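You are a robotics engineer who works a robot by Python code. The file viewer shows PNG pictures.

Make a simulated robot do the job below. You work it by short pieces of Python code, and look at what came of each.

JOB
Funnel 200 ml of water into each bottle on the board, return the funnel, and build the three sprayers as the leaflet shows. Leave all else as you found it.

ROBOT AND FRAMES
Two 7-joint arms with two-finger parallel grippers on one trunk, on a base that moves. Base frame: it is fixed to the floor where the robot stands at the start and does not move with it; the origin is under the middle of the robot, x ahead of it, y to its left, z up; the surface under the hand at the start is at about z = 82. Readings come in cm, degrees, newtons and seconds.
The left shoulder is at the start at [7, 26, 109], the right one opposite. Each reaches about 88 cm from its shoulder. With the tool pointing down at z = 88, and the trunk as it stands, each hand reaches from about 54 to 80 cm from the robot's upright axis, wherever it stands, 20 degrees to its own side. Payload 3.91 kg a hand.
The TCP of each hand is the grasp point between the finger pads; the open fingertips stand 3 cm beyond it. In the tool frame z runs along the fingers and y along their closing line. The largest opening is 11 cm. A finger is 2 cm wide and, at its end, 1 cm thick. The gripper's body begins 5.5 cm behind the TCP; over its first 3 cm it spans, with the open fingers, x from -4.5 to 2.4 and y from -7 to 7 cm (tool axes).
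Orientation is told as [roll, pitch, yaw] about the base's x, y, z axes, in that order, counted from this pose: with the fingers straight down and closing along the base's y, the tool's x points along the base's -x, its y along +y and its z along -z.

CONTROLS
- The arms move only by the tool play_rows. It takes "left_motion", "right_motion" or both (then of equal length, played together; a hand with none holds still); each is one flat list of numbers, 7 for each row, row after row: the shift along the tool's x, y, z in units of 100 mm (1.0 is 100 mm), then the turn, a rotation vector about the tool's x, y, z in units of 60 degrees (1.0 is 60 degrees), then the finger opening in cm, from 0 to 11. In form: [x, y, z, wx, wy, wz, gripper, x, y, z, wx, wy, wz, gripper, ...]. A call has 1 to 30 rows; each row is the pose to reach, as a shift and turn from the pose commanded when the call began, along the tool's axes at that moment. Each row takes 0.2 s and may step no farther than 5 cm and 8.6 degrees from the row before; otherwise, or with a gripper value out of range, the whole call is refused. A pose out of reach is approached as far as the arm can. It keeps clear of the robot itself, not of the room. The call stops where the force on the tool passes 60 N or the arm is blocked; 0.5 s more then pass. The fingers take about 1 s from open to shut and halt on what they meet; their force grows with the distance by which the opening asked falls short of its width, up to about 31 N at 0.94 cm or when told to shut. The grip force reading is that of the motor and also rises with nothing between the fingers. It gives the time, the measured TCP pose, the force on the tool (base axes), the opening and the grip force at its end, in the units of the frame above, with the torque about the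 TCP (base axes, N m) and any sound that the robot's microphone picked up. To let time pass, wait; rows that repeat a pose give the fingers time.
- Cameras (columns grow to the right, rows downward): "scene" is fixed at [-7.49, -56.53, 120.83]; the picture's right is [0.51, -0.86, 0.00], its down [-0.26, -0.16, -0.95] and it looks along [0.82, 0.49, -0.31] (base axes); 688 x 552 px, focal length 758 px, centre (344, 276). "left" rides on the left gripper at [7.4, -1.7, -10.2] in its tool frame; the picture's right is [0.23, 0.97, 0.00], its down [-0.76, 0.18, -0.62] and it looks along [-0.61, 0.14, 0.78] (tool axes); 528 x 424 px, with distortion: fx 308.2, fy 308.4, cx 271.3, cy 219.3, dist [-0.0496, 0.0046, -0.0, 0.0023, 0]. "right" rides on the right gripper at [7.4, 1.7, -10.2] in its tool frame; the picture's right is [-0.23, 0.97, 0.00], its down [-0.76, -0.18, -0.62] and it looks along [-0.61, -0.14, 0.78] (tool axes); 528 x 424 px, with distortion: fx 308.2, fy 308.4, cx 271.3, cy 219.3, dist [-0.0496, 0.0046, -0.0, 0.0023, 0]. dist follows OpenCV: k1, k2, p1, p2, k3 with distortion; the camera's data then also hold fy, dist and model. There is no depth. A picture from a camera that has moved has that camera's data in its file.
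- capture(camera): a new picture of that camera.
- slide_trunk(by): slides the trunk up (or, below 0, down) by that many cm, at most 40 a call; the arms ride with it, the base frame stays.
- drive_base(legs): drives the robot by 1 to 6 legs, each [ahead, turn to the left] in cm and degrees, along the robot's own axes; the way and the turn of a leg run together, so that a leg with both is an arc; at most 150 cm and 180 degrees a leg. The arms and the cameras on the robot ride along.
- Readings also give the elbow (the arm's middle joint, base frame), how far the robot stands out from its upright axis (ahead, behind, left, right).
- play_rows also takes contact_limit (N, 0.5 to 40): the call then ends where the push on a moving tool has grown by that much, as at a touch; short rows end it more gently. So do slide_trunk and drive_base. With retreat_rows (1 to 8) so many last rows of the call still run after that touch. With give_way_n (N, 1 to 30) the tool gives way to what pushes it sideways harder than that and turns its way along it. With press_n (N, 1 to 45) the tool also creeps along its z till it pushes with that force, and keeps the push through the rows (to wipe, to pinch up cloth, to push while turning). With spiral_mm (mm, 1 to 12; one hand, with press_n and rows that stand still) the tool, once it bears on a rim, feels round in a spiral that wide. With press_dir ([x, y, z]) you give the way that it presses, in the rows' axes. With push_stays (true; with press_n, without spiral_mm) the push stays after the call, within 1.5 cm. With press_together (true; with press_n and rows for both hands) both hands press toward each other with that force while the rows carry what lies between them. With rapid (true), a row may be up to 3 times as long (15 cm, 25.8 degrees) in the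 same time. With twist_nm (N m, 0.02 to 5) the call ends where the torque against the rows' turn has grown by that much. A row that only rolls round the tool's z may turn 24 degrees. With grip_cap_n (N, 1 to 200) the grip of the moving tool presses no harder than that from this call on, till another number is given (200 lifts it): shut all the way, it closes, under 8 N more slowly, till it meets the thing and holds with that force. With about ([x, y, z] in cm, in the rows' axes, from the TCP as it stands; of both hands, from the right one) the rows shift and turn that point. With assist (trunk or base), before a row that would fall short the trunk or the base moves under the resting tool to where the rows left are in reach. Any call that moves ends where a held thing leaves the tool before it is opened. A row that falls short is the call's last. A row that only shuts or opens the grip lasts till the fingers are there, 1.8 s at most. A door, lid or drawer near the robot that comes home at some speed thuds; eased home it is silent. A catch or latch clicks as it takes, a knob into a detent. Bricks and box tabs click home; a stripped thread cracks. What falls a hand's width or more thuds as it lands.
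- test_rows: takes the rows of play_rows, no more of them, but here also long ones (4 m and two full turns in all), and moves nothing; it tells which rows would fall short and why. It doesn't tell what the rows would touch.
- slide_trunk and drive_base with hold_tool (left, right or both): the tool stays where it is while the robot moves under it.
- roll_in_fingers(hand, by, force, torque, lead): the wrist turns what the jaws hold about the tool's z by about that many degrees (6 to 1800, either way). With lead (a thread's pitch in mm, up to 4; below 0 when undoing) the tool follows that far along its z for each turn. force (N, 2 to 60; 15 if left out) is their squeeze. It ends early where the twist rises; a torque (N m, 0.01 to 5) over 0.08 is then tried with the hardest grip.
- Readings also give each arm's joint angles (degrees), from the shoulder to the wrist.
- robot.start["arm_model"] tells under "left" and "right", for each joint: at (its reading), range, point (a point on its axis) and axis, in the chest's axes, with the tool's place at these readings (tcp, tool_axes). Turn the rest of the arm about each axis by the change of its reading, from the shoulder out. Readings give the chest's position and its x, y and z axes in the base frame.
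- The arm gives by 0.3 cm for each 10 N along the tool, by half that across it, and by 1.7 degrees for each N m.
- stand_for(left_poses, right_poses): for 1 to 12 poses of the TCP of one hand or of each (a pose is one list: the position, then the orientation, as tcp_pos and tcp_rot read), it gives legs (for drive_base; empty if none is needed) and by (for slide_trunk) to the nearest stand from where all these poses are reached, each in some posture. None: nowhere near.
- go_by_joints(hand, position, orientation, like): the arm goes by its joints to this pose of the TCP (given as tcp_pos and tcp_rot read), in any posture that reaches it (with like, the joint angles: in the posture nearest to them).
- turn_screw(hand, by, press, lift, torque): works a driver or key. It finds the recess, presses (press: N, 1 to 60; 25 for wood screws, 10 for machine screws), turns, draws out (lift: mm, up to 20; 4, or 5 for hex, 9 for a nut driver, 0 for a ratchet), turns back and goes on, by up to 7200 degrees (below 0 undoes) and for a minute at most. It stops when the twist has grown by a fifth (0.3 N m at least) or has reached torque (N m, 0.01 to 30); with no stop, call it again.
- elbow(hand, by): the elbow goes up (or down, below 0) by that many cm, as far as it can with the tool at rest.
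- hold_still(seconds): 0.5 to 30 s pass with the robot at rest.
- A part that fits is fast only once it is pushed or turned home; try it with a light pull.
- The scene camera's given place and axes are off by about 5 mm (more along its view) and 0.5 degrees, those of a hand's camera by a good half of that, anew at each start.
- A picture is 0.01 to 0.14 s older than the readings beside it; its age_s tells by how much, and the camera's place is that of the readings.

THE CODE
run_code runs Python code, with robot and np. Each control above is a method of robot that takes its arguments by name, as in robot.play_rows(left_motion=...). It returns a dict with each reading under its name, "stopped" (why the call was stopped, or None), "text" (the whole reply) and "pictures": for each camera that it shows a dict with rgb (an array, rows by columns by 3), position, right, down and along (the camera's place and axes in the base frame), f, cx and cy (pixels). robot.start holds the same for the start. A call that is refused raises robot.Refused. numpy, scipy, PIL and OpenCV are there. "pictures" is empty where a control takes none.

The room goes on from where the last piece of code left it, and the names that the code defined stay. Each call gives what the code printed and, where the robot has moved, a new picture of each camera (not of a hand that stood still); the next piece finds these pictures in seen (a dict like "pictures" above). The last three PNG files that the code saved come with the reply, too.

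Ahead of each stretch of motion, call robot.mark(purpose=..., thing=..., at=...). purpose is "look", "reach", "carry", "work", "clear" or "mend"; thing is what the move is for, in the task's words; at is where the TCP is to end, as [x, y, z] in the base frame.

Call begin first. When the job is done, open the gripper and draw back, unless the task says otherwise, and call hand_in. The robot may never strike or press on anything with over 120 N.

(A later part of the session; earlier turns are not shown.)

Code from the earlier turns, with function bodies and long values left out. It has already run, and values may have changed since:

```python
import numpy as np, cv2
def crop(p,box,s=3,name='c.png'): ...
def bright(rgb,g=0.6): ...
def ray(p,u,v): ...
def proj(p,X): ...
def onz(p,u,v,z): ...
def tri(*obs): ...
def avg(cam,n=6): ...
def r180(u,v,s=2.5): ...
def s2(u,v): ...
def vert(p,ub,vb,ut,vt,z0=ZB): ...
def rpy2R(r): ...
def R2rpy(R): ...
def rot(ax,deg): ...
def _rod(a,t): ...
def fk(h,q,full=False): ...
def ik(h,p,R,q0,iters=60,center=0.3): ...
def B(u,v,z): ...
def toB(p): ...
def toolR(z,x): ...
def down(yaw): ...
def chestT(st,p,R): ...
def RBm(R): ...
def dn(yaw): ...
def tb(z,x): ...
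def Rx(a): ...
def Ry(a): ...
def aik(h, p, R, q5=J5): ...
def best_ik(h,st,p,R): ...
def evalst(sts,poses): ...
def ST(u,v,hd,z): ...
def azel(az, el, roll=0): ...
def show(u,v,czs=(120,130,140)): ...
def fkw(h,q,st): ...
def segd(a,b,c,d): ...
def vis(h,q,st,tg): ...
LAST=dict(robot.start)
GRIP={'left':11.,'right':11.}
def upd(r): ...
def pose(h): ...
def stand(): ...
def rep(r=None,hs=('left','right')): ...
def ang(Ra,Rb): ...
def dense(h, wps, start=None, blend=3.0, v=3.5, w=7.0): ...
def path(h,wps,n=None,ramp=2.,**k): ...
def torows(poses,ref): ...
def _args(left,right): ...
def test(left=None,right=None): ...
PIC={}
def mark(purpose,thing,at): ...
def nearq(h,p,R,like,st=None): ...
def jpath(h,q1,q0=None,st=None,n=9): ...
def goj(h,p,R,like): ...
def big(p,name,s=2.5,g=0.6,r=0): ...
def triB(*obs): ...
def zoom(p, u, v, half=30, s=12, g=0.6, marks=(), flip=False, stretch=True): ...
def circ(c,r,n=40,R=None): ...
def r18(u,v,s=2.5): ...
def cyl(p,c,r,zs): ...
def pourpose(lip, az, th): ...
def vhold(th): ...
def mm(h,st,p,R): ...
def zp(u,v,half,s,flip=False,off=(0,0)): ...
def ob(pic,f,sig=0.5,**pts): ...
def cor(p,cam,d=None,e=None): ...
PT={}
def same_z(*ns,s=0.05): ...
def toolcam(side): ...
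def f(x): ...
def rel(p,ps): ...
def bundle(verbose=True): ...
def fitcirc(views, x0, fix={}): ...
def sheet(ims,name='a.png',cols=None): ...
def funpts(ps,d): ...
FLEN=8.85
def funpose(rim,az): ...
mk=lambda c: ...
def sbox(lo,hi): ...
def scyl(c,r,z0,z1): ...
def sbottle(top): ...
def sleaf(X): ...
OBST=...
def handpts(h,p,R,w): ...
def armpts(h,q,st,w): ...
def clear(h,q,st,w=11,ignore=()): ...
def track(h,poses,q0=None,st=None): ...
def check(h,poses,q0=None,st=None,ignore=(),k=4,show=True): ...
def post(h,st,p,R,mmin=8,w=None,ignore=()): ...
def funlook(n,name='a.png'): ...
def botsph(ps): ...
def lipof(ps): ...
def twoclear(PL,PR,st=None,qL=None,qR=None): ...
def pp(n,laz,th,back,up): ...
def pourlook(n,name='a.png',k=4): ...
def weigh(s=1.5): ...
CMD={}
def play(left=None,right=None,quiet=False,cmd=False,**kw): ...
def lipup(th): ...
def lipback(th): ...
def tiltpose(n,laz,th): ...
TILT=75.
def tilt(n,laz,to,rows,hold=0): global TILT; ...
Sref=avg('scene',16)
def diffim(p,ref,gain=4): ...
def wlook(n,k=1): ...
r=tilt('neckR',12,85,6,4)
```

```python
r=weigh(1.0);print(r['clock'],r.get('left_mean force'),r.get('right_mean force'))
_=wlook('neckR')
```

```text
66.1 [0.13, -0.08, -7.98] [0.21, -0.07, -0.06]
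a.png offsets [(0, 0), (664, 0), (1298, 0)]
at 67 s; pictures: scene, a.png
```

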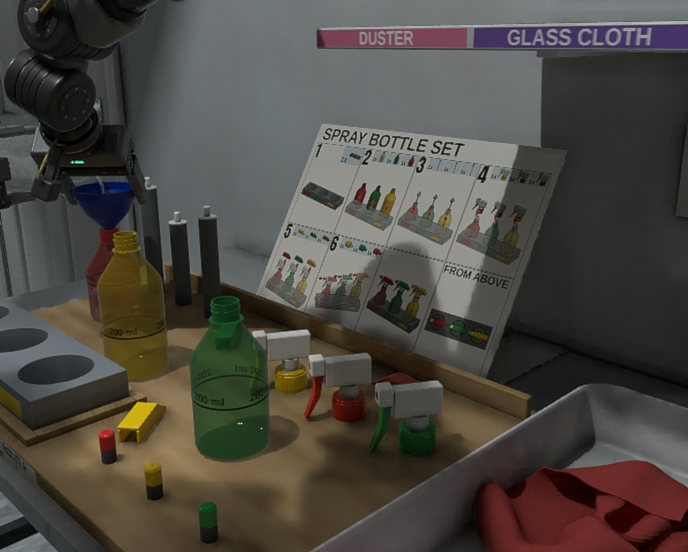

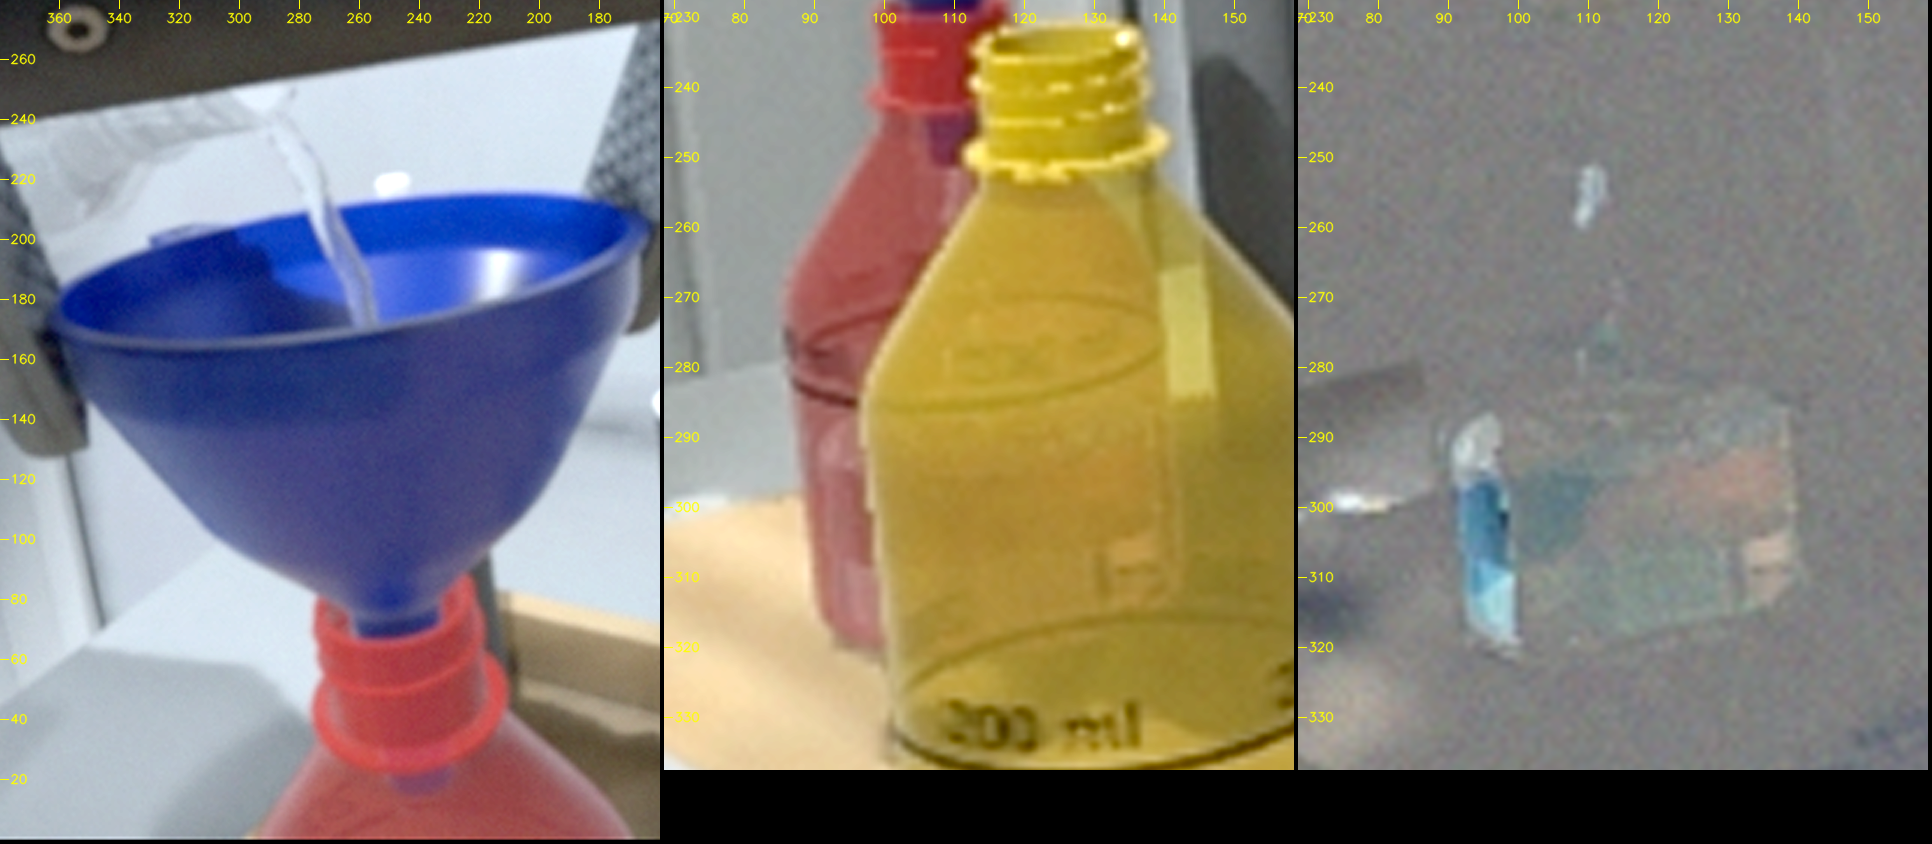

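```python
def redlevel(p):
    d=(p['rgb'][262:312,95:97].astype(float)-Sref['rgb'][262:312,95:97]).mean((1,2))
    d=np.abs(d);k=[i for i in range(len(d)-3) if d[i]>5 and d[i+1]>5 and d[i+2]>4]
    if not k: return 0
    i=k[0];top=max(d[i:i+3].max(),10)/2
    while d[i]<top and i<len(d)-1:i+=1
    y=262+i-(d[i]-top)/max(d[i]-d[i-1],1e-3);return 200-(y-275.1)*6.09
r=tilt('neckR',12,85.9,4,0)
log=[]
for it in range(20):
    v=redlevel(r['pictures']['scene'] if 'scene' in r['pictures'] else avg('scene',1));log.append((r['clock'],round(v)))
    if v>=191 or (it>10 and v<100): break
    r=weigh(0.5)
r=tilt('neckR',12,80,3,4);print(log)
r=weigh(1.5);print(r['clock'],r.get('left_mean force'),r.get('right_mean force'))
Rp,Sp=wlook('neckR',8);print(redlevel(Sp))
```

```text
[(70.5, 163), (71.4, 174), (72.3, 180), (73.4, 197)]
76.8 [-0.04, 0.04, -7.09] [-0.14, 0.1, -0.07]
a.png offsets [(0, 0), (664, 0), (1298, 0)]
208.96323076923085
at 77 s; pictures: scene, left, a.png
```

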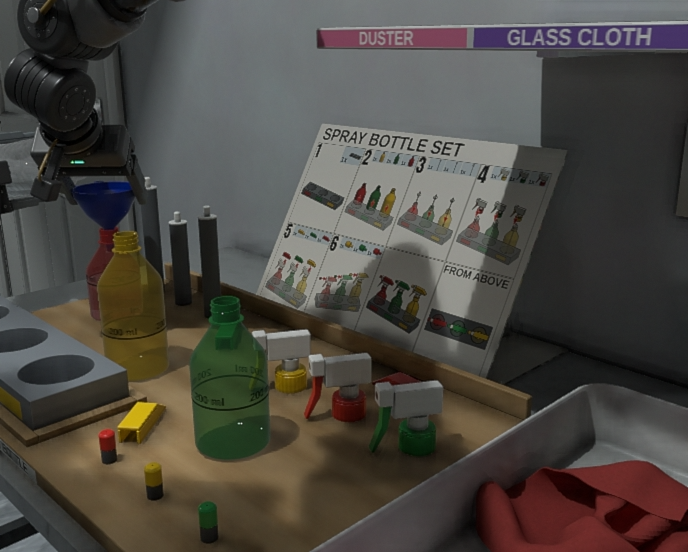

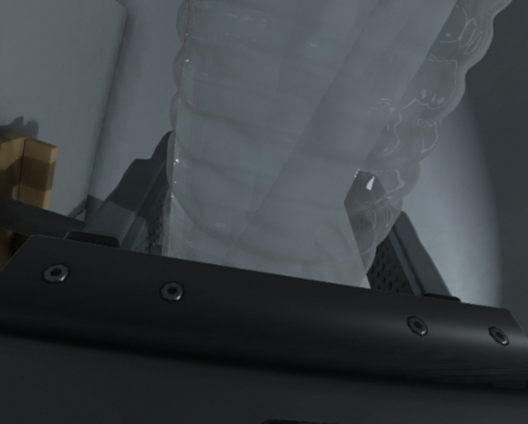

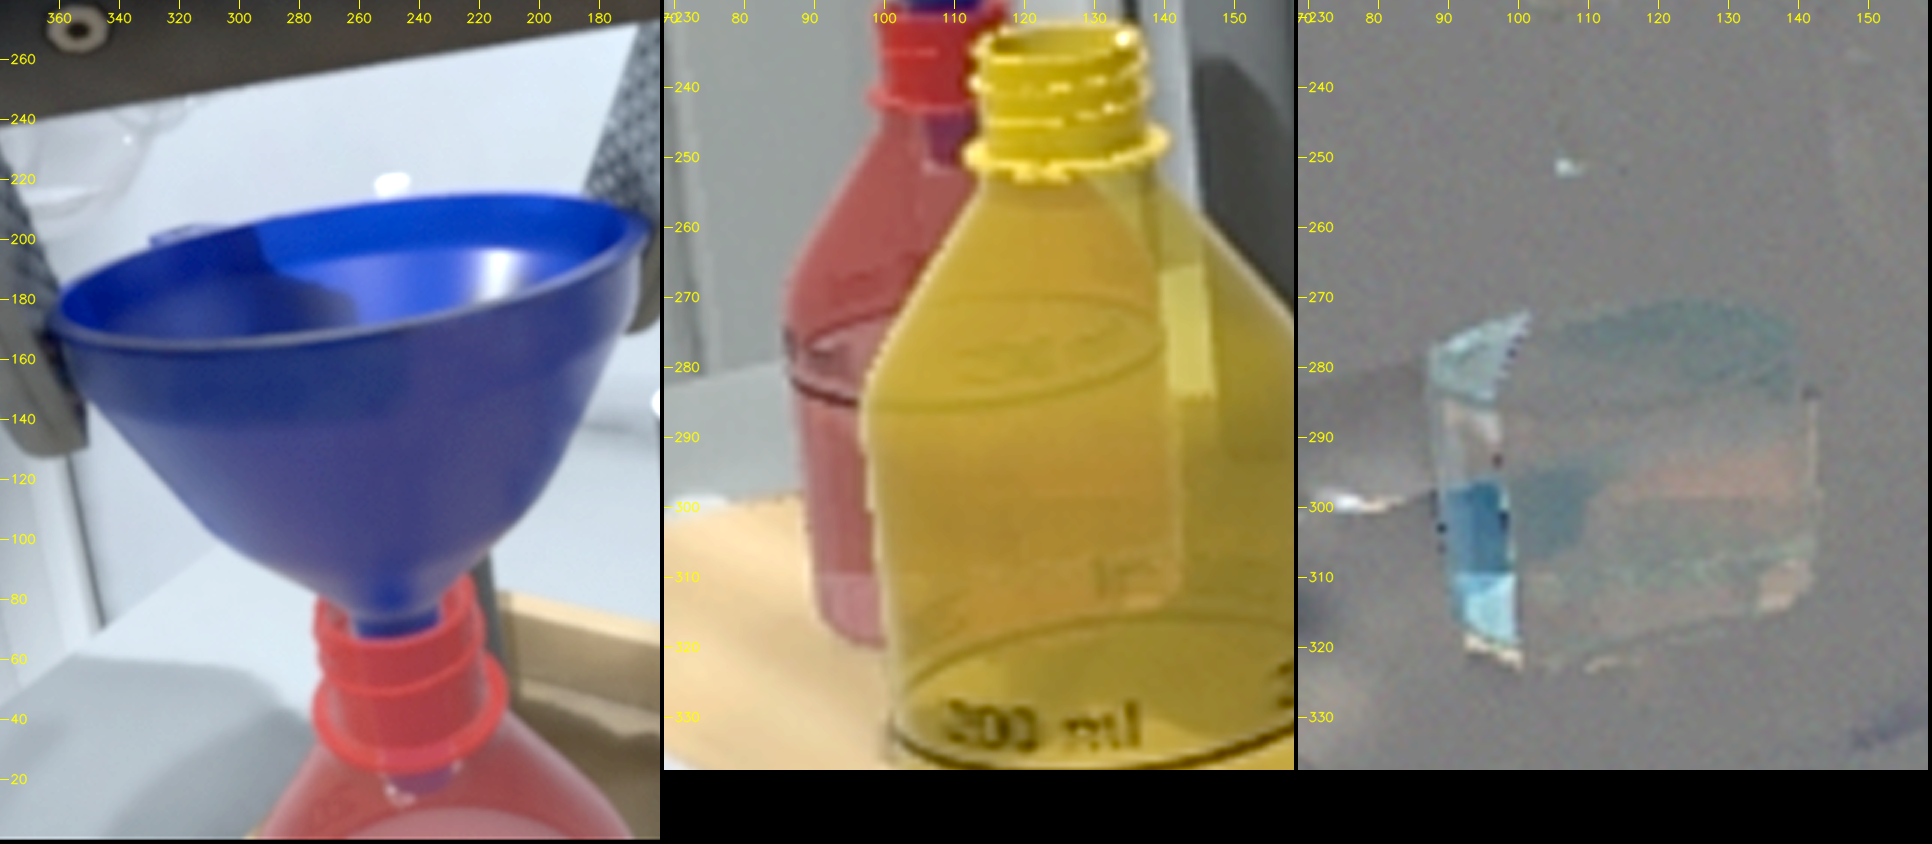

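```python
Sp=avg('scene',24);SredDone=Sp
sheet([zoom(Sref,113,281,(32,18),15),zoom(Sp,113,281,(32,18),15),zoom(diffim(Sp,Sref,8),113,281,(32,18),15,g=1,stretch=False)],cols=2)
for x in (93,96,110,120,125,130):
    a=Sref['rgb'][266:292,x-1:x+2].astype(float).mean(1);b=Sp['rgb'][266:292,x-1:x+2].astype(float).mean(1)
    print(x,'ref',a.mean(1).round().astype(int));print('   dif',(b-a)[:,2 if x<100 else 0].round().astype(int))
```

```text
a.png offsets [(0, 0), (964, 0), (0, 544)]
93 ref [45 43 40 41 40 40 43 43 35 35 42 38 34 34 34 35 45 47 30 26 45 46 45 45 45 45]
   dif [ 0  0  0  0  0  0  0  0  1 11 16 13  6  6  7  7  9  9  5  2  5  7  5  3  1  2]
96 ref [44 37 39 40 40 44 43 34 35 42 44 46 43 42 41 42 44 49 51 42 50 54 53 52 51 50]
   dif [ 1  0  0  0  0  0  1  2 11 12 13  9 11  9  9  9  7  8  9  2  4 10 11 10  8  3]
110 ref [60 59 59 59 57 56 57 57 60 59 59 59 56 57 57 57 57 58 58 52 50 55 54 53 53 52]
   dif [ 0  0  0  0  0  1  1  0 -4 -4 -3 -4 -3 -2 -1 -1  0  0  0 -1 -1  1  2  2  2  1]
120 ref [56 55 55 54 52 56 58 58 58 59 59 54 53 52 52 52 56 56 51 50 54 54 52 51 50 49]
   dif [ 0  0  0  0  0 -4 -5 -5 -5 -6 -5 -3 -1 -2 -2 -1  0  0 -1 -1  0  2  2  1  2  3]
125 ref [54 55 55 54 50 55 57 57 57 57 57 55 56 56 55 57 56 51 50 54 53 53 52 50 49 49]
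   dif [ 0  0  0  0 -1 -4 -5 -5 -5 -5 -4 -3 -4 -3 -3 -4 -3 -1 -1 -1  1  1  1  3  3  4]
130 ref [52 52 53 55 49 50 55 55 55 54 50 52 52 53 57 55 49 50 53 53 52 51 50 49 48 48]
   dif [ 0  0  0 -1 -1 -2 -5 -5 -5 -3 -3 -2 -3 -3 -4 -4 -2 -1  0  1  1  1  1  2  2  4]
at 77 s; pictures: a.png
```

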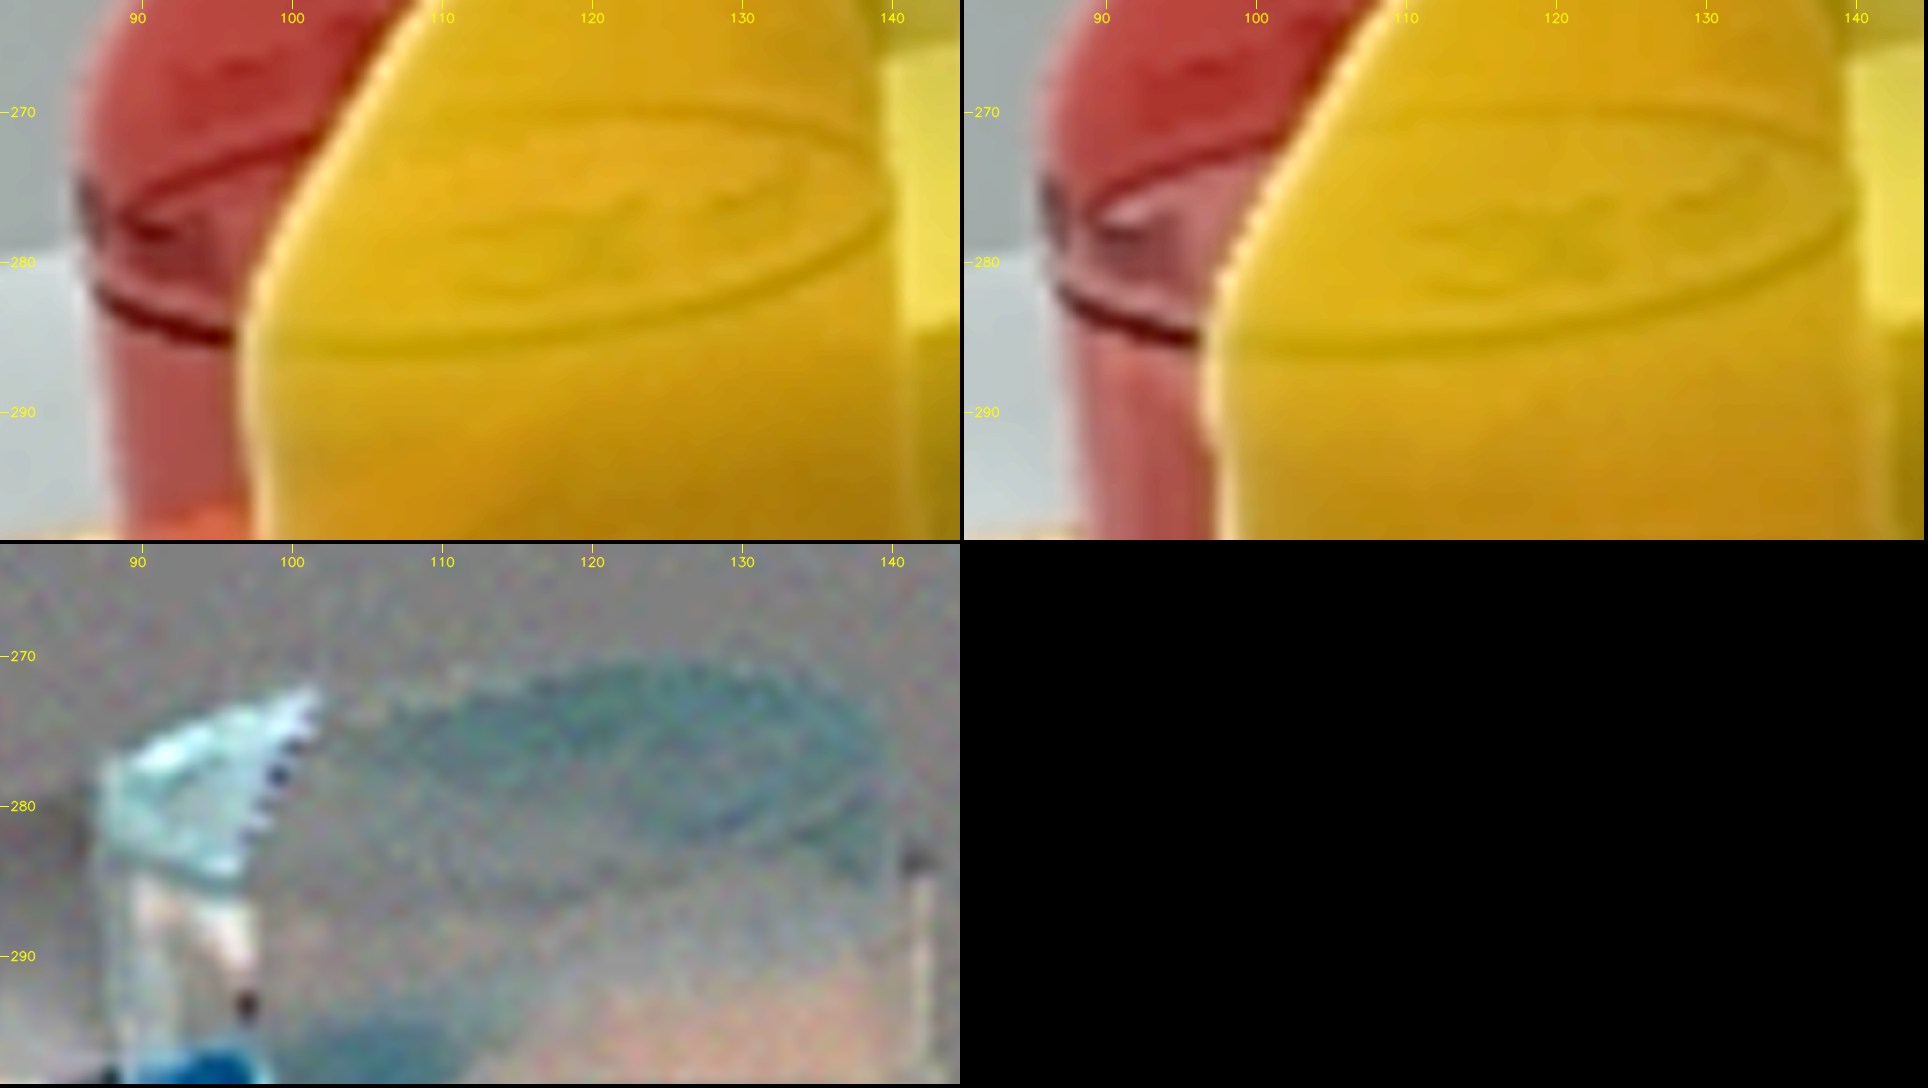

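```python
def rotB(ps,deg):
    Rz=rot([0,0,1],deg);c=np.r_[stand()[:2],0];return toB(Rz@(B(*ps[0])-c)+c),Rz@ps[1]
def planmove(n0,n1,laz0,laz1,raz1,turn,th=72):
    pr=toB(pose('right')[0]);Rr=pose('right')[1];zt=max(PT[n0][2],PT[n1][2])+FLEN+1.2
    over=funpose([*PT[n1][:2],zt],raz1);e=rotB(over,-turn)
    PR=path('right',[(pr+[0,0,4.6],Rr,0,0.5),((pr[0],pr[1],e[0][2]),Rr,0),(*e,0)] if e[0][2]>pr[2]+6 else [(pr+[0,0,4.6],Rr,0,0.5),(*e,0)],v=2.6,w=5,ramp=2.5,blend=3)
    up=zt-5.5-PT[n1][2]
    le=rotB(pp(n1,laz1,th,6,up+5.0),-turn)
    l1=pp(n0,laz0,th,6,10)
    PL=path('left',[(*l1,0),(*le,0)],v=2.6,w=5,ramp=2.5)
    PR=[PR[0][:2]+(0,)]*0+PR
    n=max(len(PL),len(PR)+1)
    PL=path('left',[(*l1,0),(*le,0)],v=2.6,w=5,ramp=2.5,n=n);PR=[(*pose('right'),0)]*(n-len(PR))+PR
    qL=check('left',PL);qR=check('right',PR);twoclear(PL,PR)
    st=stand();st2=(st[0],st[1],st[2]+turn,st[3])
    for t in (0.5,1):
        s_=(st[0],st[1],st[2]+turn*t,st[3]);c=clear('right',qR,s_,8.3);k=min(c,key=c.get);c2=clear('left',qL,s_,7.9);k2=min(c2,key=c2.get);print('  turning',k,round(c[k],1),k2,round(c2[k2],1))
    a=rotB(e,turn);b=rotB(le,turn)
    PR2=path('right',[(*funpose(PT[n1]+[0,0,5.5],raz1),0)],start=(B(*a[0]),a[1]),v=1);PL2=path('left',[(*pp(n1,laz1,80,1.9,2.7),0),(*pp(n1,laz1,92,1.9,2.1),0)],start=(B(*b[0]),b[1]),v=1)
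    check('right',PR2,qR,st2);check('left',PL2,qL,st2);twoclear(PL2,PR2,st2,qL,qR)
    return PL,PR
for turn,az in ((0,58),(-14,55),(-20,55)):
    print('turn',turn);PL,PR=planmove('neckR','neckY',12,12,az,turn)
```

```text
turn 0
 check left 16 rows margin 15 jump 7 end q [  48.   27. -101.  111.   69.  -39.  -47.] elbow [  3.  52. 115.] | w6/rack 9.0@0, body/rack 10.2@0, body/botR 10.8@0, body/stand 10.9@0
 check right 16 rows margin 3 jump 172 end q [  5. -10. -12. 135.  -1. -97. -11.] elbow [ 22.  -7. 102.] | elbow/shelf 3.1@12, finger/botR 3.9@0, finger/tube2 4.2@0, upper/shelf 5.0@12
 pair: water/finger -0.5@6, water/body 0.7@5, water/funnel 1.1@6, water/w7 4.4@6, water/tube1 7.5@0, body/finger 7.6@0
  turning ('finger', 'botY') 8.0 ('finger', 'botR') 12.8
  turning ('finger', 'botY') 8.0 ('finger', 'botR') 12.8
 check right 7 rows margin 10 jump 2 end q [ -0.  -9. -13. 130.   4. -88. -16.] elbow [ 20. -10. 101.] | finger/botY 4.0@6, body/botY 9.4@6, elbow/tray 10.7@6, w6/shelf 11.7@2
 check left 10 rows margin 15 jump 6 end q [ 40.  21. -96. 106.  69. -34. -73.] elbow [  3.  48. 111.] | finger/botR 9.3@6, body/botY 11.0@6, body/rack 12.6@6, finger/rack 13.8@6
 pair: water/funnel 1.3@7, water/finger 2.2@7, water/body 3.5@5, water/w7 6.8@7, water/botY 7.4@7, body/finger 7.7@6
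turn -14
 check left 15 rows margin 12 jump 9 end q [ 25.  37. -76. 123.  69. -33. -63.] elbow [-10.  50. 110.] | w6/rack 9.0@0, body/rack 10.2@0, body/botR 10.9@0, body/stand 10.9@0
 check right 15 rows margin 17 jump 6 end q [  85.   13. -101.  122.  -64.  -53.  155.] elbow [ 55.   0. 135.] | finger/botR 3.9@0, finger/tube2 4.2@0, elbow/shelf 4.6@0, upper/shelf 6.2@0
 pair: water/body 0.1@5, water/finger 0.4@6, water/funnel 2.0@0, water/w7 5.4@6, water/tube1 7.5@0, body/finger 7.6@0
  turning ('elbow', 'shelf') 5.0 ('body', 'rack') 16.6
  turning ('elbow', 'shelf') 5.1 ('finger', 'botR') 12.8
 check right 7 rows margin 18 jump 3 end q [  79.   16. -103.  118.  -53.  -57.  141.] elbow [ 53. -15. 131.] | elbow/shelf 0.8@6, upper/shelf 2.4@6, fore/shelf 3.0@6, finger/botY 4.0@6
 check left 10 rows margin 15 jump 6 end q [ 20.  30. -74. 118.  69. -28. -86.] elbow [  3.  47. 107.] | finger/botR 9.3@6, body/botY 11.0@6, body/rack 12.6@6, finger/rack 13.8@6
 pair: water/funnel 1.3@7, water/finger 2.0@7, water/body 3.4@5, water/w7 6.7@7, water/botY 7.4@7, body/finger 7.8@6
turn -20
 check left 15 rows margin 9 jump 9 end q [ 14.  40. -65. 127.  69. -31. -67.] elbow [-15.  48. 109.] | w6/rack 9.1@0, body/rack 10.3@0, body/botR 10.9@0, body/stand 11.0@0
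 check right 15 rows margin 20 jump 5 end q [  85.    9. -100.  116.  -58.  -50.  145.] elbow [ 53.   3. 135.] | finger/botR 3.9@0, finger/tube2 4.2@0, elbow/shelf 4.6@0, upper/shelf 6.2@0
 pair: water/body 0.3@5, water/finger 1.6@6, water/funnel 2.0@0, water/w7 6.3@0, water/tube1 7.6@0, body/finger 7.7@0
  turning ('elbow', 'shelf') 4.6 ('body', 'rack') 16.7
  turning ('elbow', 'shelf') 5.0 ('finger', 'botR') 12.8
 check right 7 rows margin 26 jump 3 end q [  79.   10. -104.  112.  -48.  -53.  133.] elbow [ 50. -17. 131.] | elbow/shelf 1.8@6, upper/shelf 3.2@6, finger/botY 4.0@6, fore/shelf 4.0@6
 check left 10 rows margin 15 jump 6 end q [ 12.  32. -65. 123.  69. -25. -90.] elbow [  3.  47. 106.] | finger/botR 9.3@6, body/botY 11.0@6, body/rack 12.6@6, finger/rack 13.8@6
 pair: water/funnel 1.3@7, water/finger 2.0@7, water/body 3.4@5, water/w7 6.7@7, water/botY 7.4@7, body/finger 7.8@6
at 77 s; pictures: none, as the robot has not moved
```

```python
mark('carry','funnel to the yellow bottle',funpose(PT['neckY']+[0,0,5.5],55)[0])
r=robot.slide_trunk(by=3.6);rep(r);print('elbow',toB(LAST['right_elbow']),funpts(pose('right'),FLEN)-PT['neckR'])
def planmove(n0,n1,laz0,laz1,raz1,turn,th=72,lift=1.2,delay=3,up0=9,zt=None):
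    pr=toB(pose('right')[0]);Rr=pose('right')[1];zt=zt or max(PT[n0][2],PT[n1][2])+FLEN+1.0
    over=funpose([*PT[n1][:2],zt],raz1);e=rotB(over,-turn)
    up=zt-5.5-PT[n1][2]
    le=rotB(pp(n1,laz1,th,8,up+4.5),-turn)
    l1=pp(n0,laz0,th,9,up0)
    wr=[(pr+[0,0,lift+0.8],Rr,0,0.6),(*e,0)]
    PR=[(*pose('right'),0)]*delay+path('right',wr,v=2.6,w=5,ramp=2.5,blend=1.5)
    PL=path('left',[(*l1,0),(*le,0)],v=2.6,w=5,ramp=2.5);n=max(len(PL),len(PR)+1)
    PL=path('left',[(*l1,0),(*le,0)],v=2.6,w=5,ramp=2.5,n=n)
    qL=check('left',PL);qR=check('right',PR);twoclear(PL,PR)
    print('  tip clearance',min((OBST[k](np.array([funpts(p,FLEN)]))[0],k,i) for i,p in enumerate(PR) for k in ('botR','botY','botG') if i>delay+2))
    st=stand();st2=(st[0],st[1],st[2]+turn,st[3])
    for t in (0.5,1):
        s_=(st[0],st[1],st[2]+turn*t,st[3]);c=clear('right',qR,s_,8.3);k=min(c,key=c.get);c2=clear('left',qL,s_,7.9);k2=min(c2,key=c2.get);print('  turning',k,round(c[k],1),k2,round(c2[k2],1))
    a=rotB(e,turn);b=rotB(le,turn)
    PR2=path('right',[(*funpose(PT[n1]+[0,0,5.5],raz1),0)],start=(B(*a[0]),a[1]),v=1);PL2=path('left',[(*pp(n1,laz1,80,1.9,2.7),0),(*pp(n1,laz1,92,1.9,2.1),0)],start=(B(*b[0]),b[1]),v=1)
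    check('right',PR2,qR,st2);check('left',PL2,qL,st2);twoclear(PL2,PR2,st2,qL,qR)
    return PL,PR
PL,PR=planmove('neckR','neckY',12,6,55,-16);test(PL,PR)
```

```text
t 77.9 stopped: None
  > stops so far: 1
  left P [ 50.09  54.64 106.67] z [ 0.96  0.29 -0.02] x [-0.29  0.94 -0.17] F [-0.5  0.6 -7.3] T [-0.19 -0.08  0.  ] w 7.89 22.5 q [  59.   23. -114.   66.   49.  -25.   -4.]
  right P [ 53.05  37.41 105.88] z [ 0.5   0.49 -0.71] x [-0.5  -0.5  -0.71] F [-0.1 -0.4 -0.5] T [-0.02 -0.01  0.  ] w 8.3 14.0 q [  80.    5. -108.   81.  -46.  -47.  145.]
  stand [  0.27   0.13 142.44] hd 35.7
elbow [ 51.14   4.12 134.85] [-0.1   0.14  0.15]
 check left 14 rows margin 14 jump 7 end q [ 37.  45. -96. 112.  69. -29. -40.] elbow [-10.  55. 119.] | body/botR 11.7@0, w6/rack 12.2@0, body/rack 13.3@0, finger/tube1 13.6@0
 check right 13 rows margin 24 jump 6 end q [  85.   11. -110.  117.  -48.  -55.  144.] elbow [ 54.   1. 138.] | finger/tube2 6.7@0, finger/botR 7.1@0, finger/tube1 7.1@0, elbow/shelf 7.6@0
 pair: water/funnel 1.6@0, water/finger 1.8@0, water/body 3.3@0, water/w7 6.5@0, body/finger 7.7@0, body/body 8.4@0
  tip clearance (np.float64(3.7406860610560875), 'botR', 6)
  turning ('elbow', 'shelf') 8.1 ('body', 'rack') 15.9
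  turning ('finger', 'botY') 7.9 ('finger', 'botR') 11.5
 check right 7 rows margin 27 jump 3 end q [  80.   12. -114.  113.  -35.  -57.  131.] elbow [ 52. -15. 135.] | finger/botY 4.0@6, elbow/shelf 4.9@6, fore/shelf 5.3@6, upper/shelf 6.4@6
 check left 11 rows margin 15 jump 6 end q [ 28.  36. -86. 110.  69. -25. -70.] elbow [  6.  51. 114.] | finger/botR 7.9@6, body/botY 11.0@7, body/rack 12.5@6, finger/rack 13.8@6
 pair: water/funnel 1.3@8, water/finger 2.3@8, water/body 3.8@7, water/w7 6.8@8, water/botY 7.4@8, body/finger 7.8@7
test(14 rows): every row is in reach
at 80 s; pictures: scene, right, left
```

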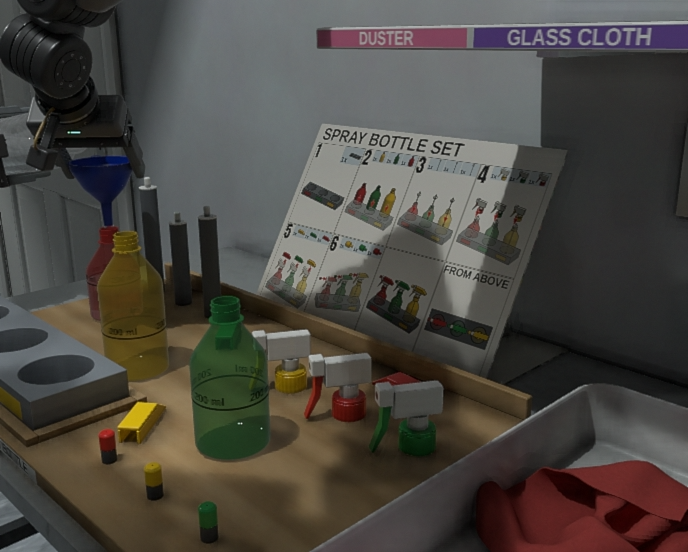

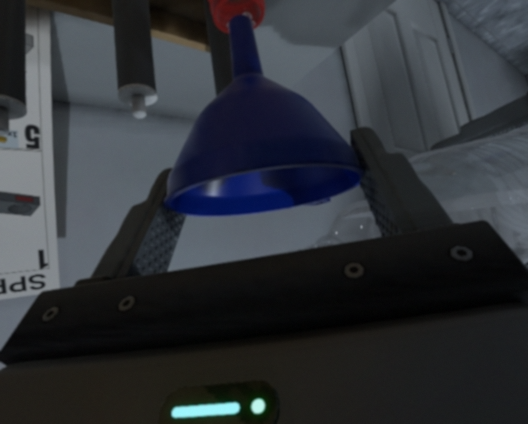

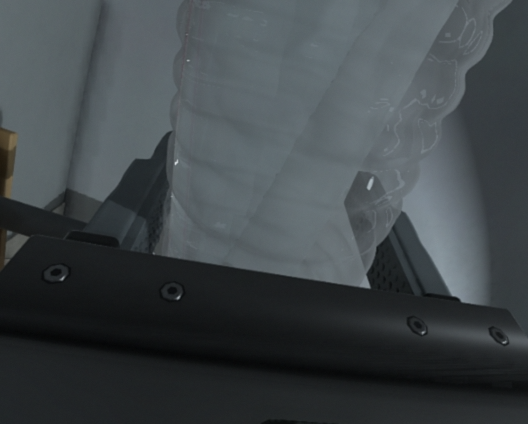

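```python
play(left=PL,right=PR);e=toB(LAST['right_elbow']);print('elbow',e)
def turncheck(turn,n=5):
    st=stand();o=[]
    for h in ('left','right'):
        m=(99,None)
        for t in np.linspace(0,1,n):
            c=clear(h,np.array(LAST[h+'_joint angles']),(st[0],st[1],st[2]+turn*t,st[3]),LAST[h+'_width']);k=min(c,key=c.get)
            if c[k]<m[0]: m=(round(c[k],1),k)
        o.append(m)
    print(' turn clearance',o);return min(o[0][0],o[1][0])
if turncheck(-16)>4:
    r=robot.drive_base(legs=[[0,-16]]);rep(r);print('elbow',toB(LAST['right_elbow']))
    _=funlook('neckY')
```

```text
t 82.9 stopped: None
  > left joints allow a turn about the tool's z of: [130.0, -210.0]
  > right joints allow a turn about the tool's z of: [40.0, -330.0]
  > stops so far: 1
  left P [ 30.22  52.49 110.71] z [ 0.89  0.45 -0.02] x [-0.43  0.85 -0.31] F [-0.2 -0.5 -6.7] T [-0.27 -0.14  0.04] w 7.89 22.7 q [  42.   45. -103.  112.   73.  -30.  -38.]
  right P [ 39.04  30.15 110.81] z [ 0.23  0.67 -0.71] x [-0.23 -0.67 -0.71] F [-0.3  1.3 -0.6] T [0.02 0.01 0.02] w 8.3 14.1 q [  85.   12. -109.  117.  -49.  -54.  143.]
  stand [  0.18   0.22 142.32] hd 35.7
elbow [ 54.     0.84 137.85]
 turn clearance [(np.float64(11.6), ('finger', 'botR')), (np.float64(7.8), ('elbow', 'shelf'))]
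t 84.7 stopped: None
  > stops so far: 1
  left P [ 43.36  42.15 110.9 ] z [ 0.98  0.19 -0.03] x [-0.19  0.93 -0.31] F [-0.  -0.3 -8.1] T [-0.27 -0.06  0.03] w 7.89 22.0 q [  42.   45. -103.  112.   73.  -30.  -38.]
  right P [ 45.73  18.48 110.71] z [ 0.41  0.58 -0.71] x [-0.4  -0.58 -0.71] F [-0.1  0.3 -0.2] T [-0.03  0.02  0.  ] w 8.3 14.2 q [  85.   12. -109.  117.  -49.  -54.  143.]
  stand [  0.15   0.1  142.54] hd 20.0
elbow [ 52.27 -13.73 137.81]
tip-neck [0.04 0.17 1.1 ]
a.png offsets [(0, 0), (844, 0)]
at 85 s; pictures: scene, right, left, a.png
```

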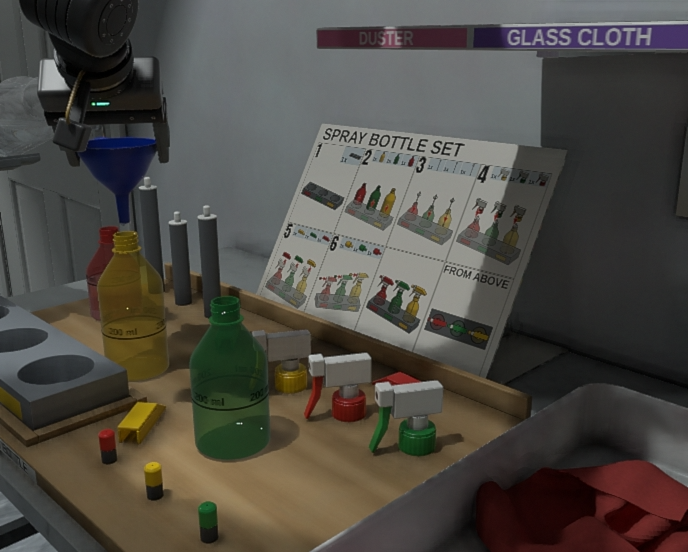

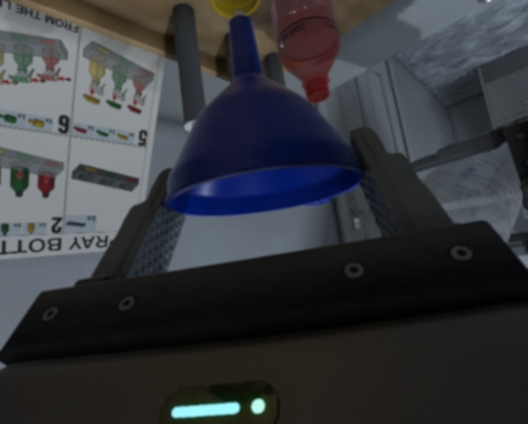

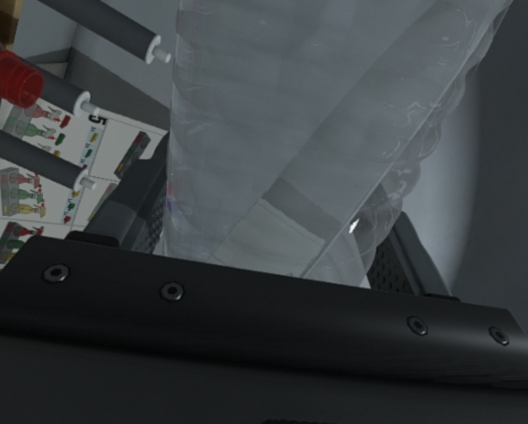

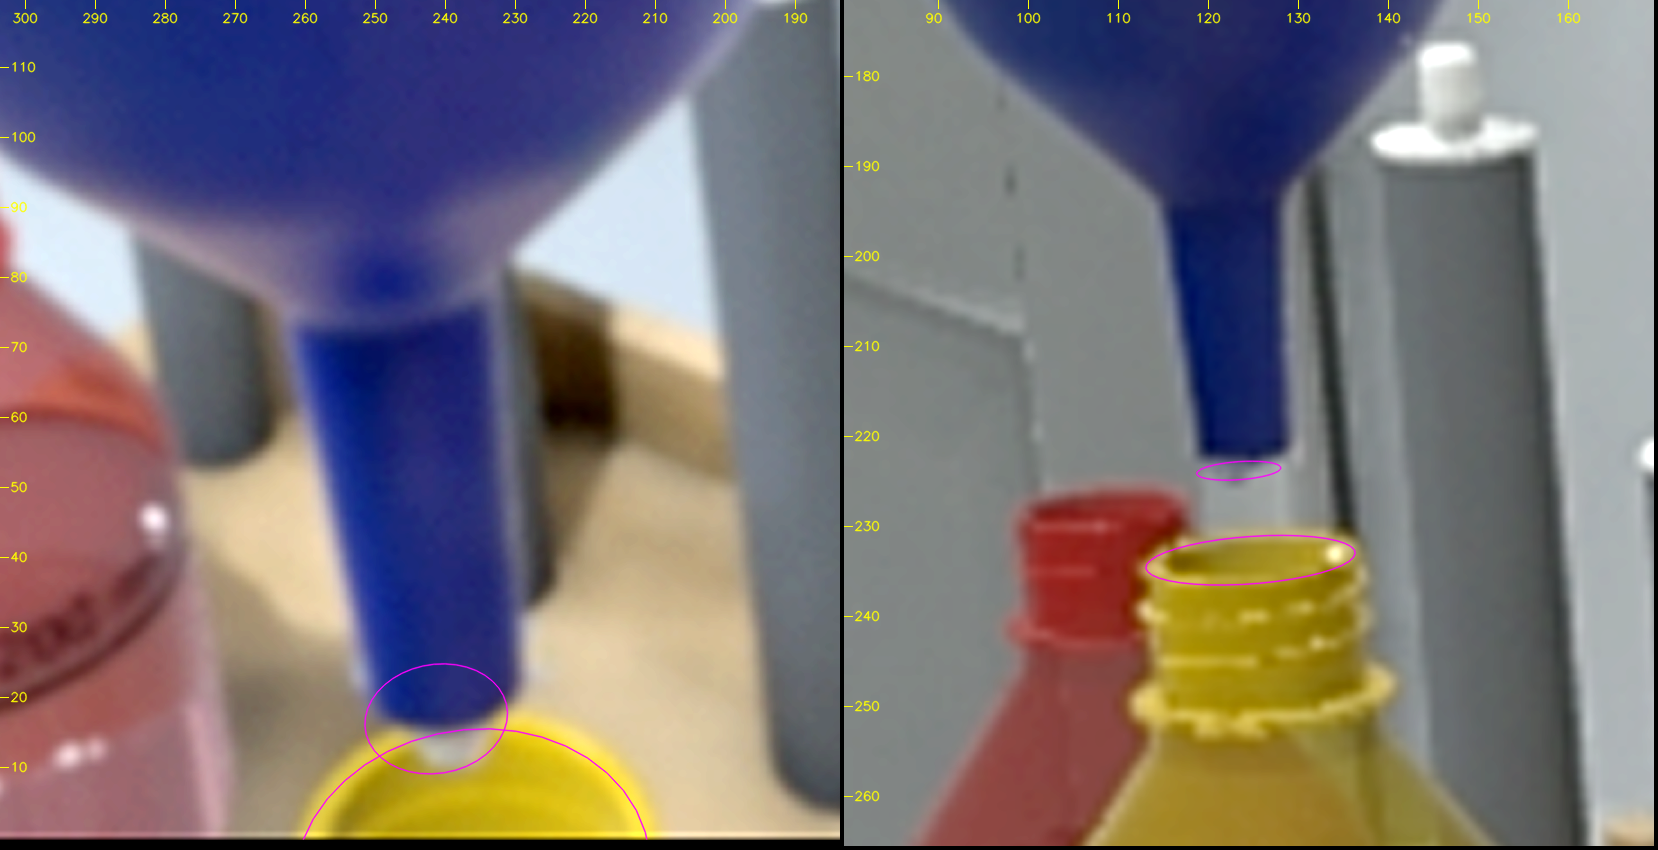

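```python
L4=avg('left',6);R10=avg('right',6)
pb,Rb=funpose(PT['neckY']+[0,0,5.4],55)
PR=path('right',[(pb,Rb,0)],v=1.0)
PL=path('left',[(*pp('neckY',6,76,3,5.0),0),(*pp('neckY',6,82,lipback(82),lipup(82)),0,0.6)],v=1.3,w=3,ramp=2.5)
check('right',PR);check('left',PL);twoclear(PL,PR)
mark('carry','funnel and water bottle to the yellow bottle',pb)
play(left=PL,right=PR);TILT=82.;print('elbow',toB(LAST['right_elbow']),lipof(pose('left')))
Sref=avg('scene',16);_=wlook('neckY',2)
```

```text
check right 7 rows margin 28 jump 3 end q [  79.   13. -114.  113.  -34.  -57.  130.] elbow [ 52. -15. 134.] | finger/botY 3.9@6, elbow/shelf 4.6@5, fore/shelf 5.1@6, upper/shelf 6.1@5
 check left 9 rows margin 14 jump 6 end q [ 28.  35. -88. 106.  69. -24. -56.] elbow [  6.  50. 114.] | finger/botR 7.8@8, body/botY 10.9@8, body/rack 12.3@8, finger/rack 13.5@8
 pair: water/funnel 1.3@8, water/finger 2.4@8, water/body 3.4@6, water/w7 6.9@7, water/botY 7.4@8, body/finger 7.7@8
t 86.8 stopped: None
  > left joints allow a turn about the tool's z of: [120.0, -240.0]
  > right joints allow a turn about the tool's z of: [170.0, -330.0]
  > stops so far: 1
  left P [ 44.09  36.18 107.28] z [ 0.98  0.19 -0.01] x [-0.19  0.97 -0.14] F [ 0.4 -0.8 -7.6] T [-0.18 -0.03 -0.03] w 7.88 23.1 q [ 28.  35. -88. 106.  69. -24. -57.]
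  right P [ 45.84  18.27 106.22] z [ 0.41  0.58 -0.7 ] x [-0.4  -0.58 -0.71] F [ 0.5 -0.3  0.1] T [-0.01 -0.   -0.03] w 8.3 14.2 q [  79.   13. -113.  113.  -35.  -57.  130.]
  stand [  0.26   0.06 142.43] hd 20.0
elbow [ 51.91 -15.32 134.31] (array([ 45.84,  20.77, 108.34]), np.float64(81.74089605799122))
a.png offsets [(0, 0), (664, 0), (1168, 0)]
at 89 s; pictures: scene, right, left, a.png
```

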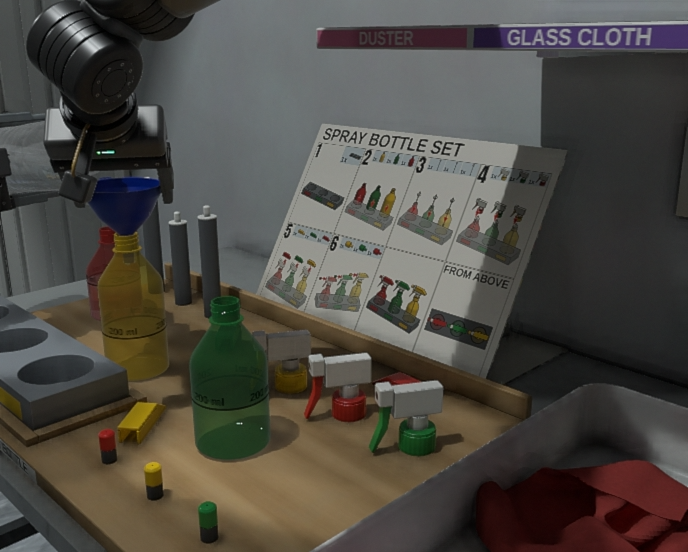

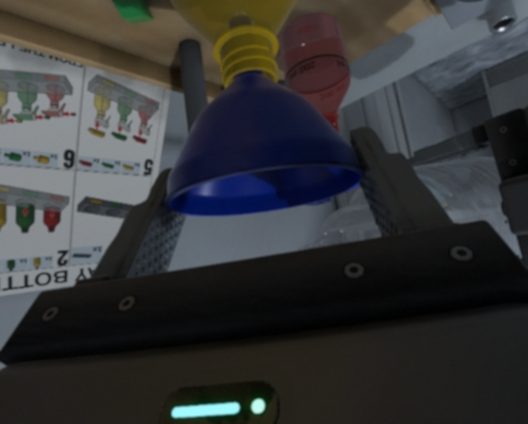

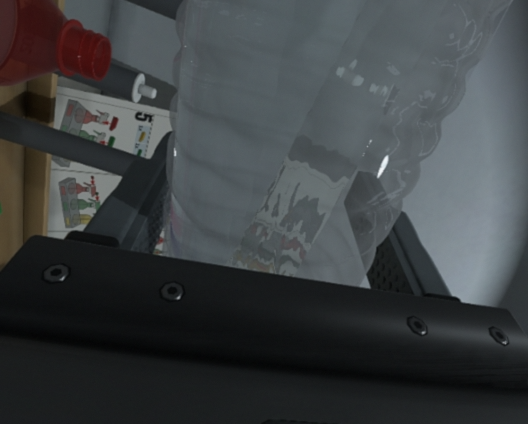

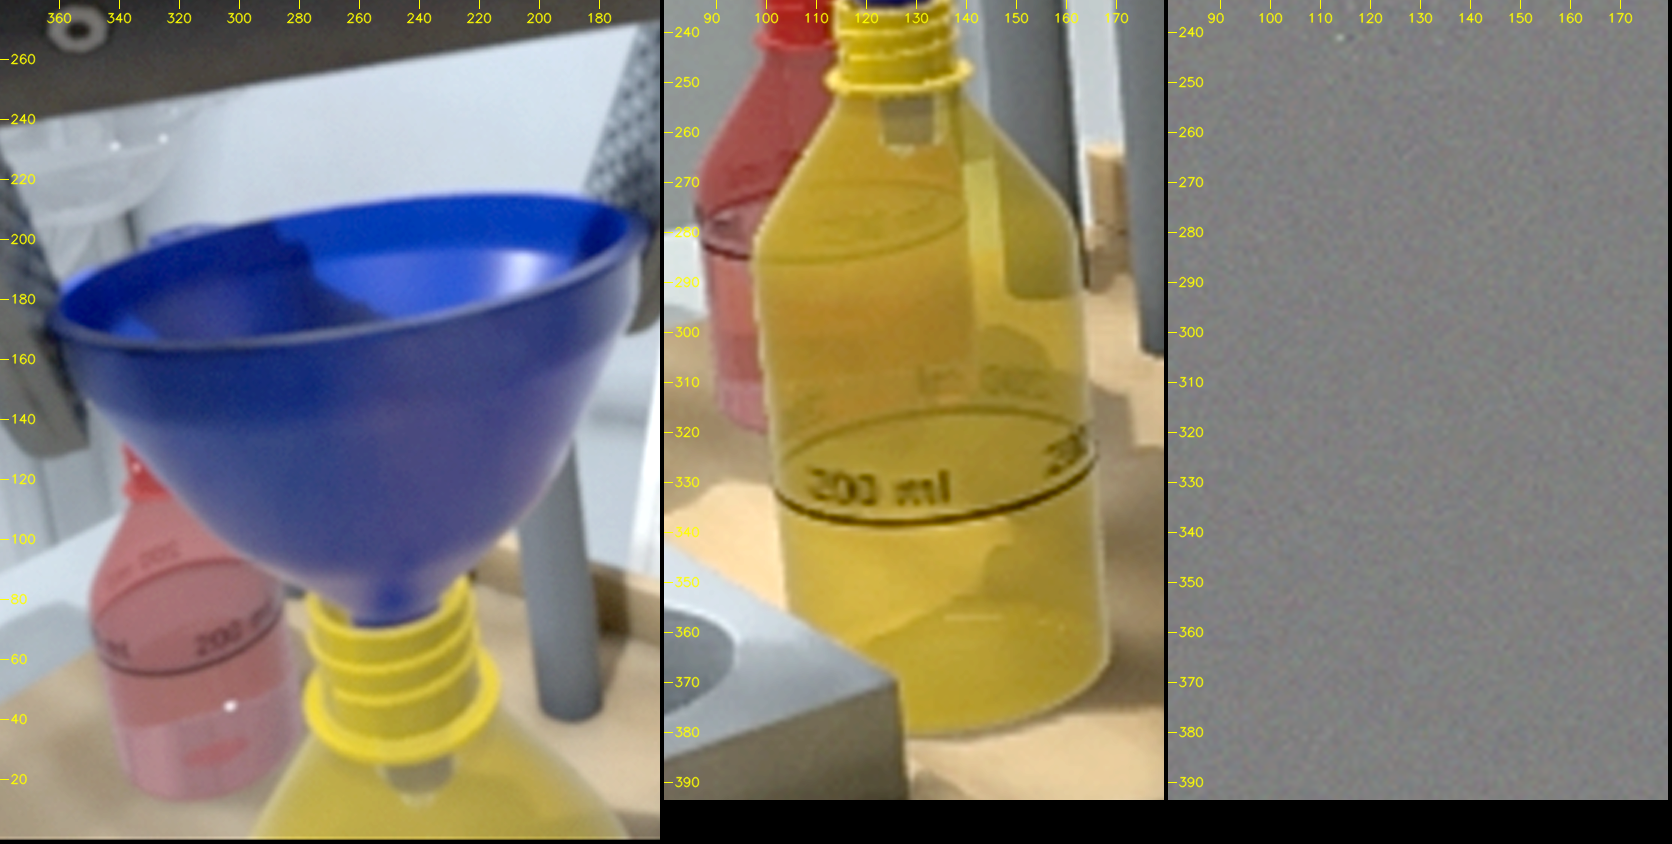

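```python
mark('work','pour water into the yellow bottle',pp('neckY',6,88,1.9,2.3)[0])
r=tilt('neckY',6,86,4,0);r=tilt('neckY',6,88,8,4);print(r['clock'],r.get('left_mean force'),r.get('right_mean force'))
Rp,Sp=wlook('neckY')
d=(Sp['rgb'][305:385,132:150].astype(float)-Sref['rgb'][305:385,132:150]).mean(1);print(d.T.round().astype(int))
```

```text
92.4 [0.17, -0.01, -6.77] [0.1, -0.09, -0.11]
a.png offsets [(0, 0), (664, 0), (1168, 0)]
[[-1  0  0  0  0  0  2  2  0  0  3  4  1  0  0  0  0  0  1  1  1  1  1  2  2  3  3  4  4  3  3  2  1 -2 -1 -1  0  1 -1 -2 -2 -2 -2  3 -1 -3 -2 -1 -1
  -3 -2 -2 -7 -5 -6 -5 -2  1  4  0 -3 -2  4  0 -1 -2 -3 -2  0 -1 -1  0  4  4  5  4  4  4  1  1]
 [ 0  0  0  0  0  0  3  3  2  3  4  5  2  1  1  2  2  2  2  2  2  1  1  2  2  3  2  3  3  3  3  2  1 -1  0  0  0  2  0  0  0  0  1  7  3  2  4  5  6
   5  6  6  1  3  3  3  5  8 11  8  6  6 12  8  7  7  6  7  9  7  6  6  7  6  6  4  4  3  1  1]
 [ 0  0  0  0  0  1  4  4  3  4  6  6  3  2  3  4  4  4  4  4  3  2  2  2  2  3  2  2  2  2  2  2  2 -1  0  0  1  4  3  3  3  4  7 14 11 10 12 14 16
  16 19 20 16 19 20 20 22 23 25 22 21 21 27 23 23 24 24 24 26 22 20 17 15 10  7  4  3  3  0  1]]
at 93 s; pictures: scene, left, a.png
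```

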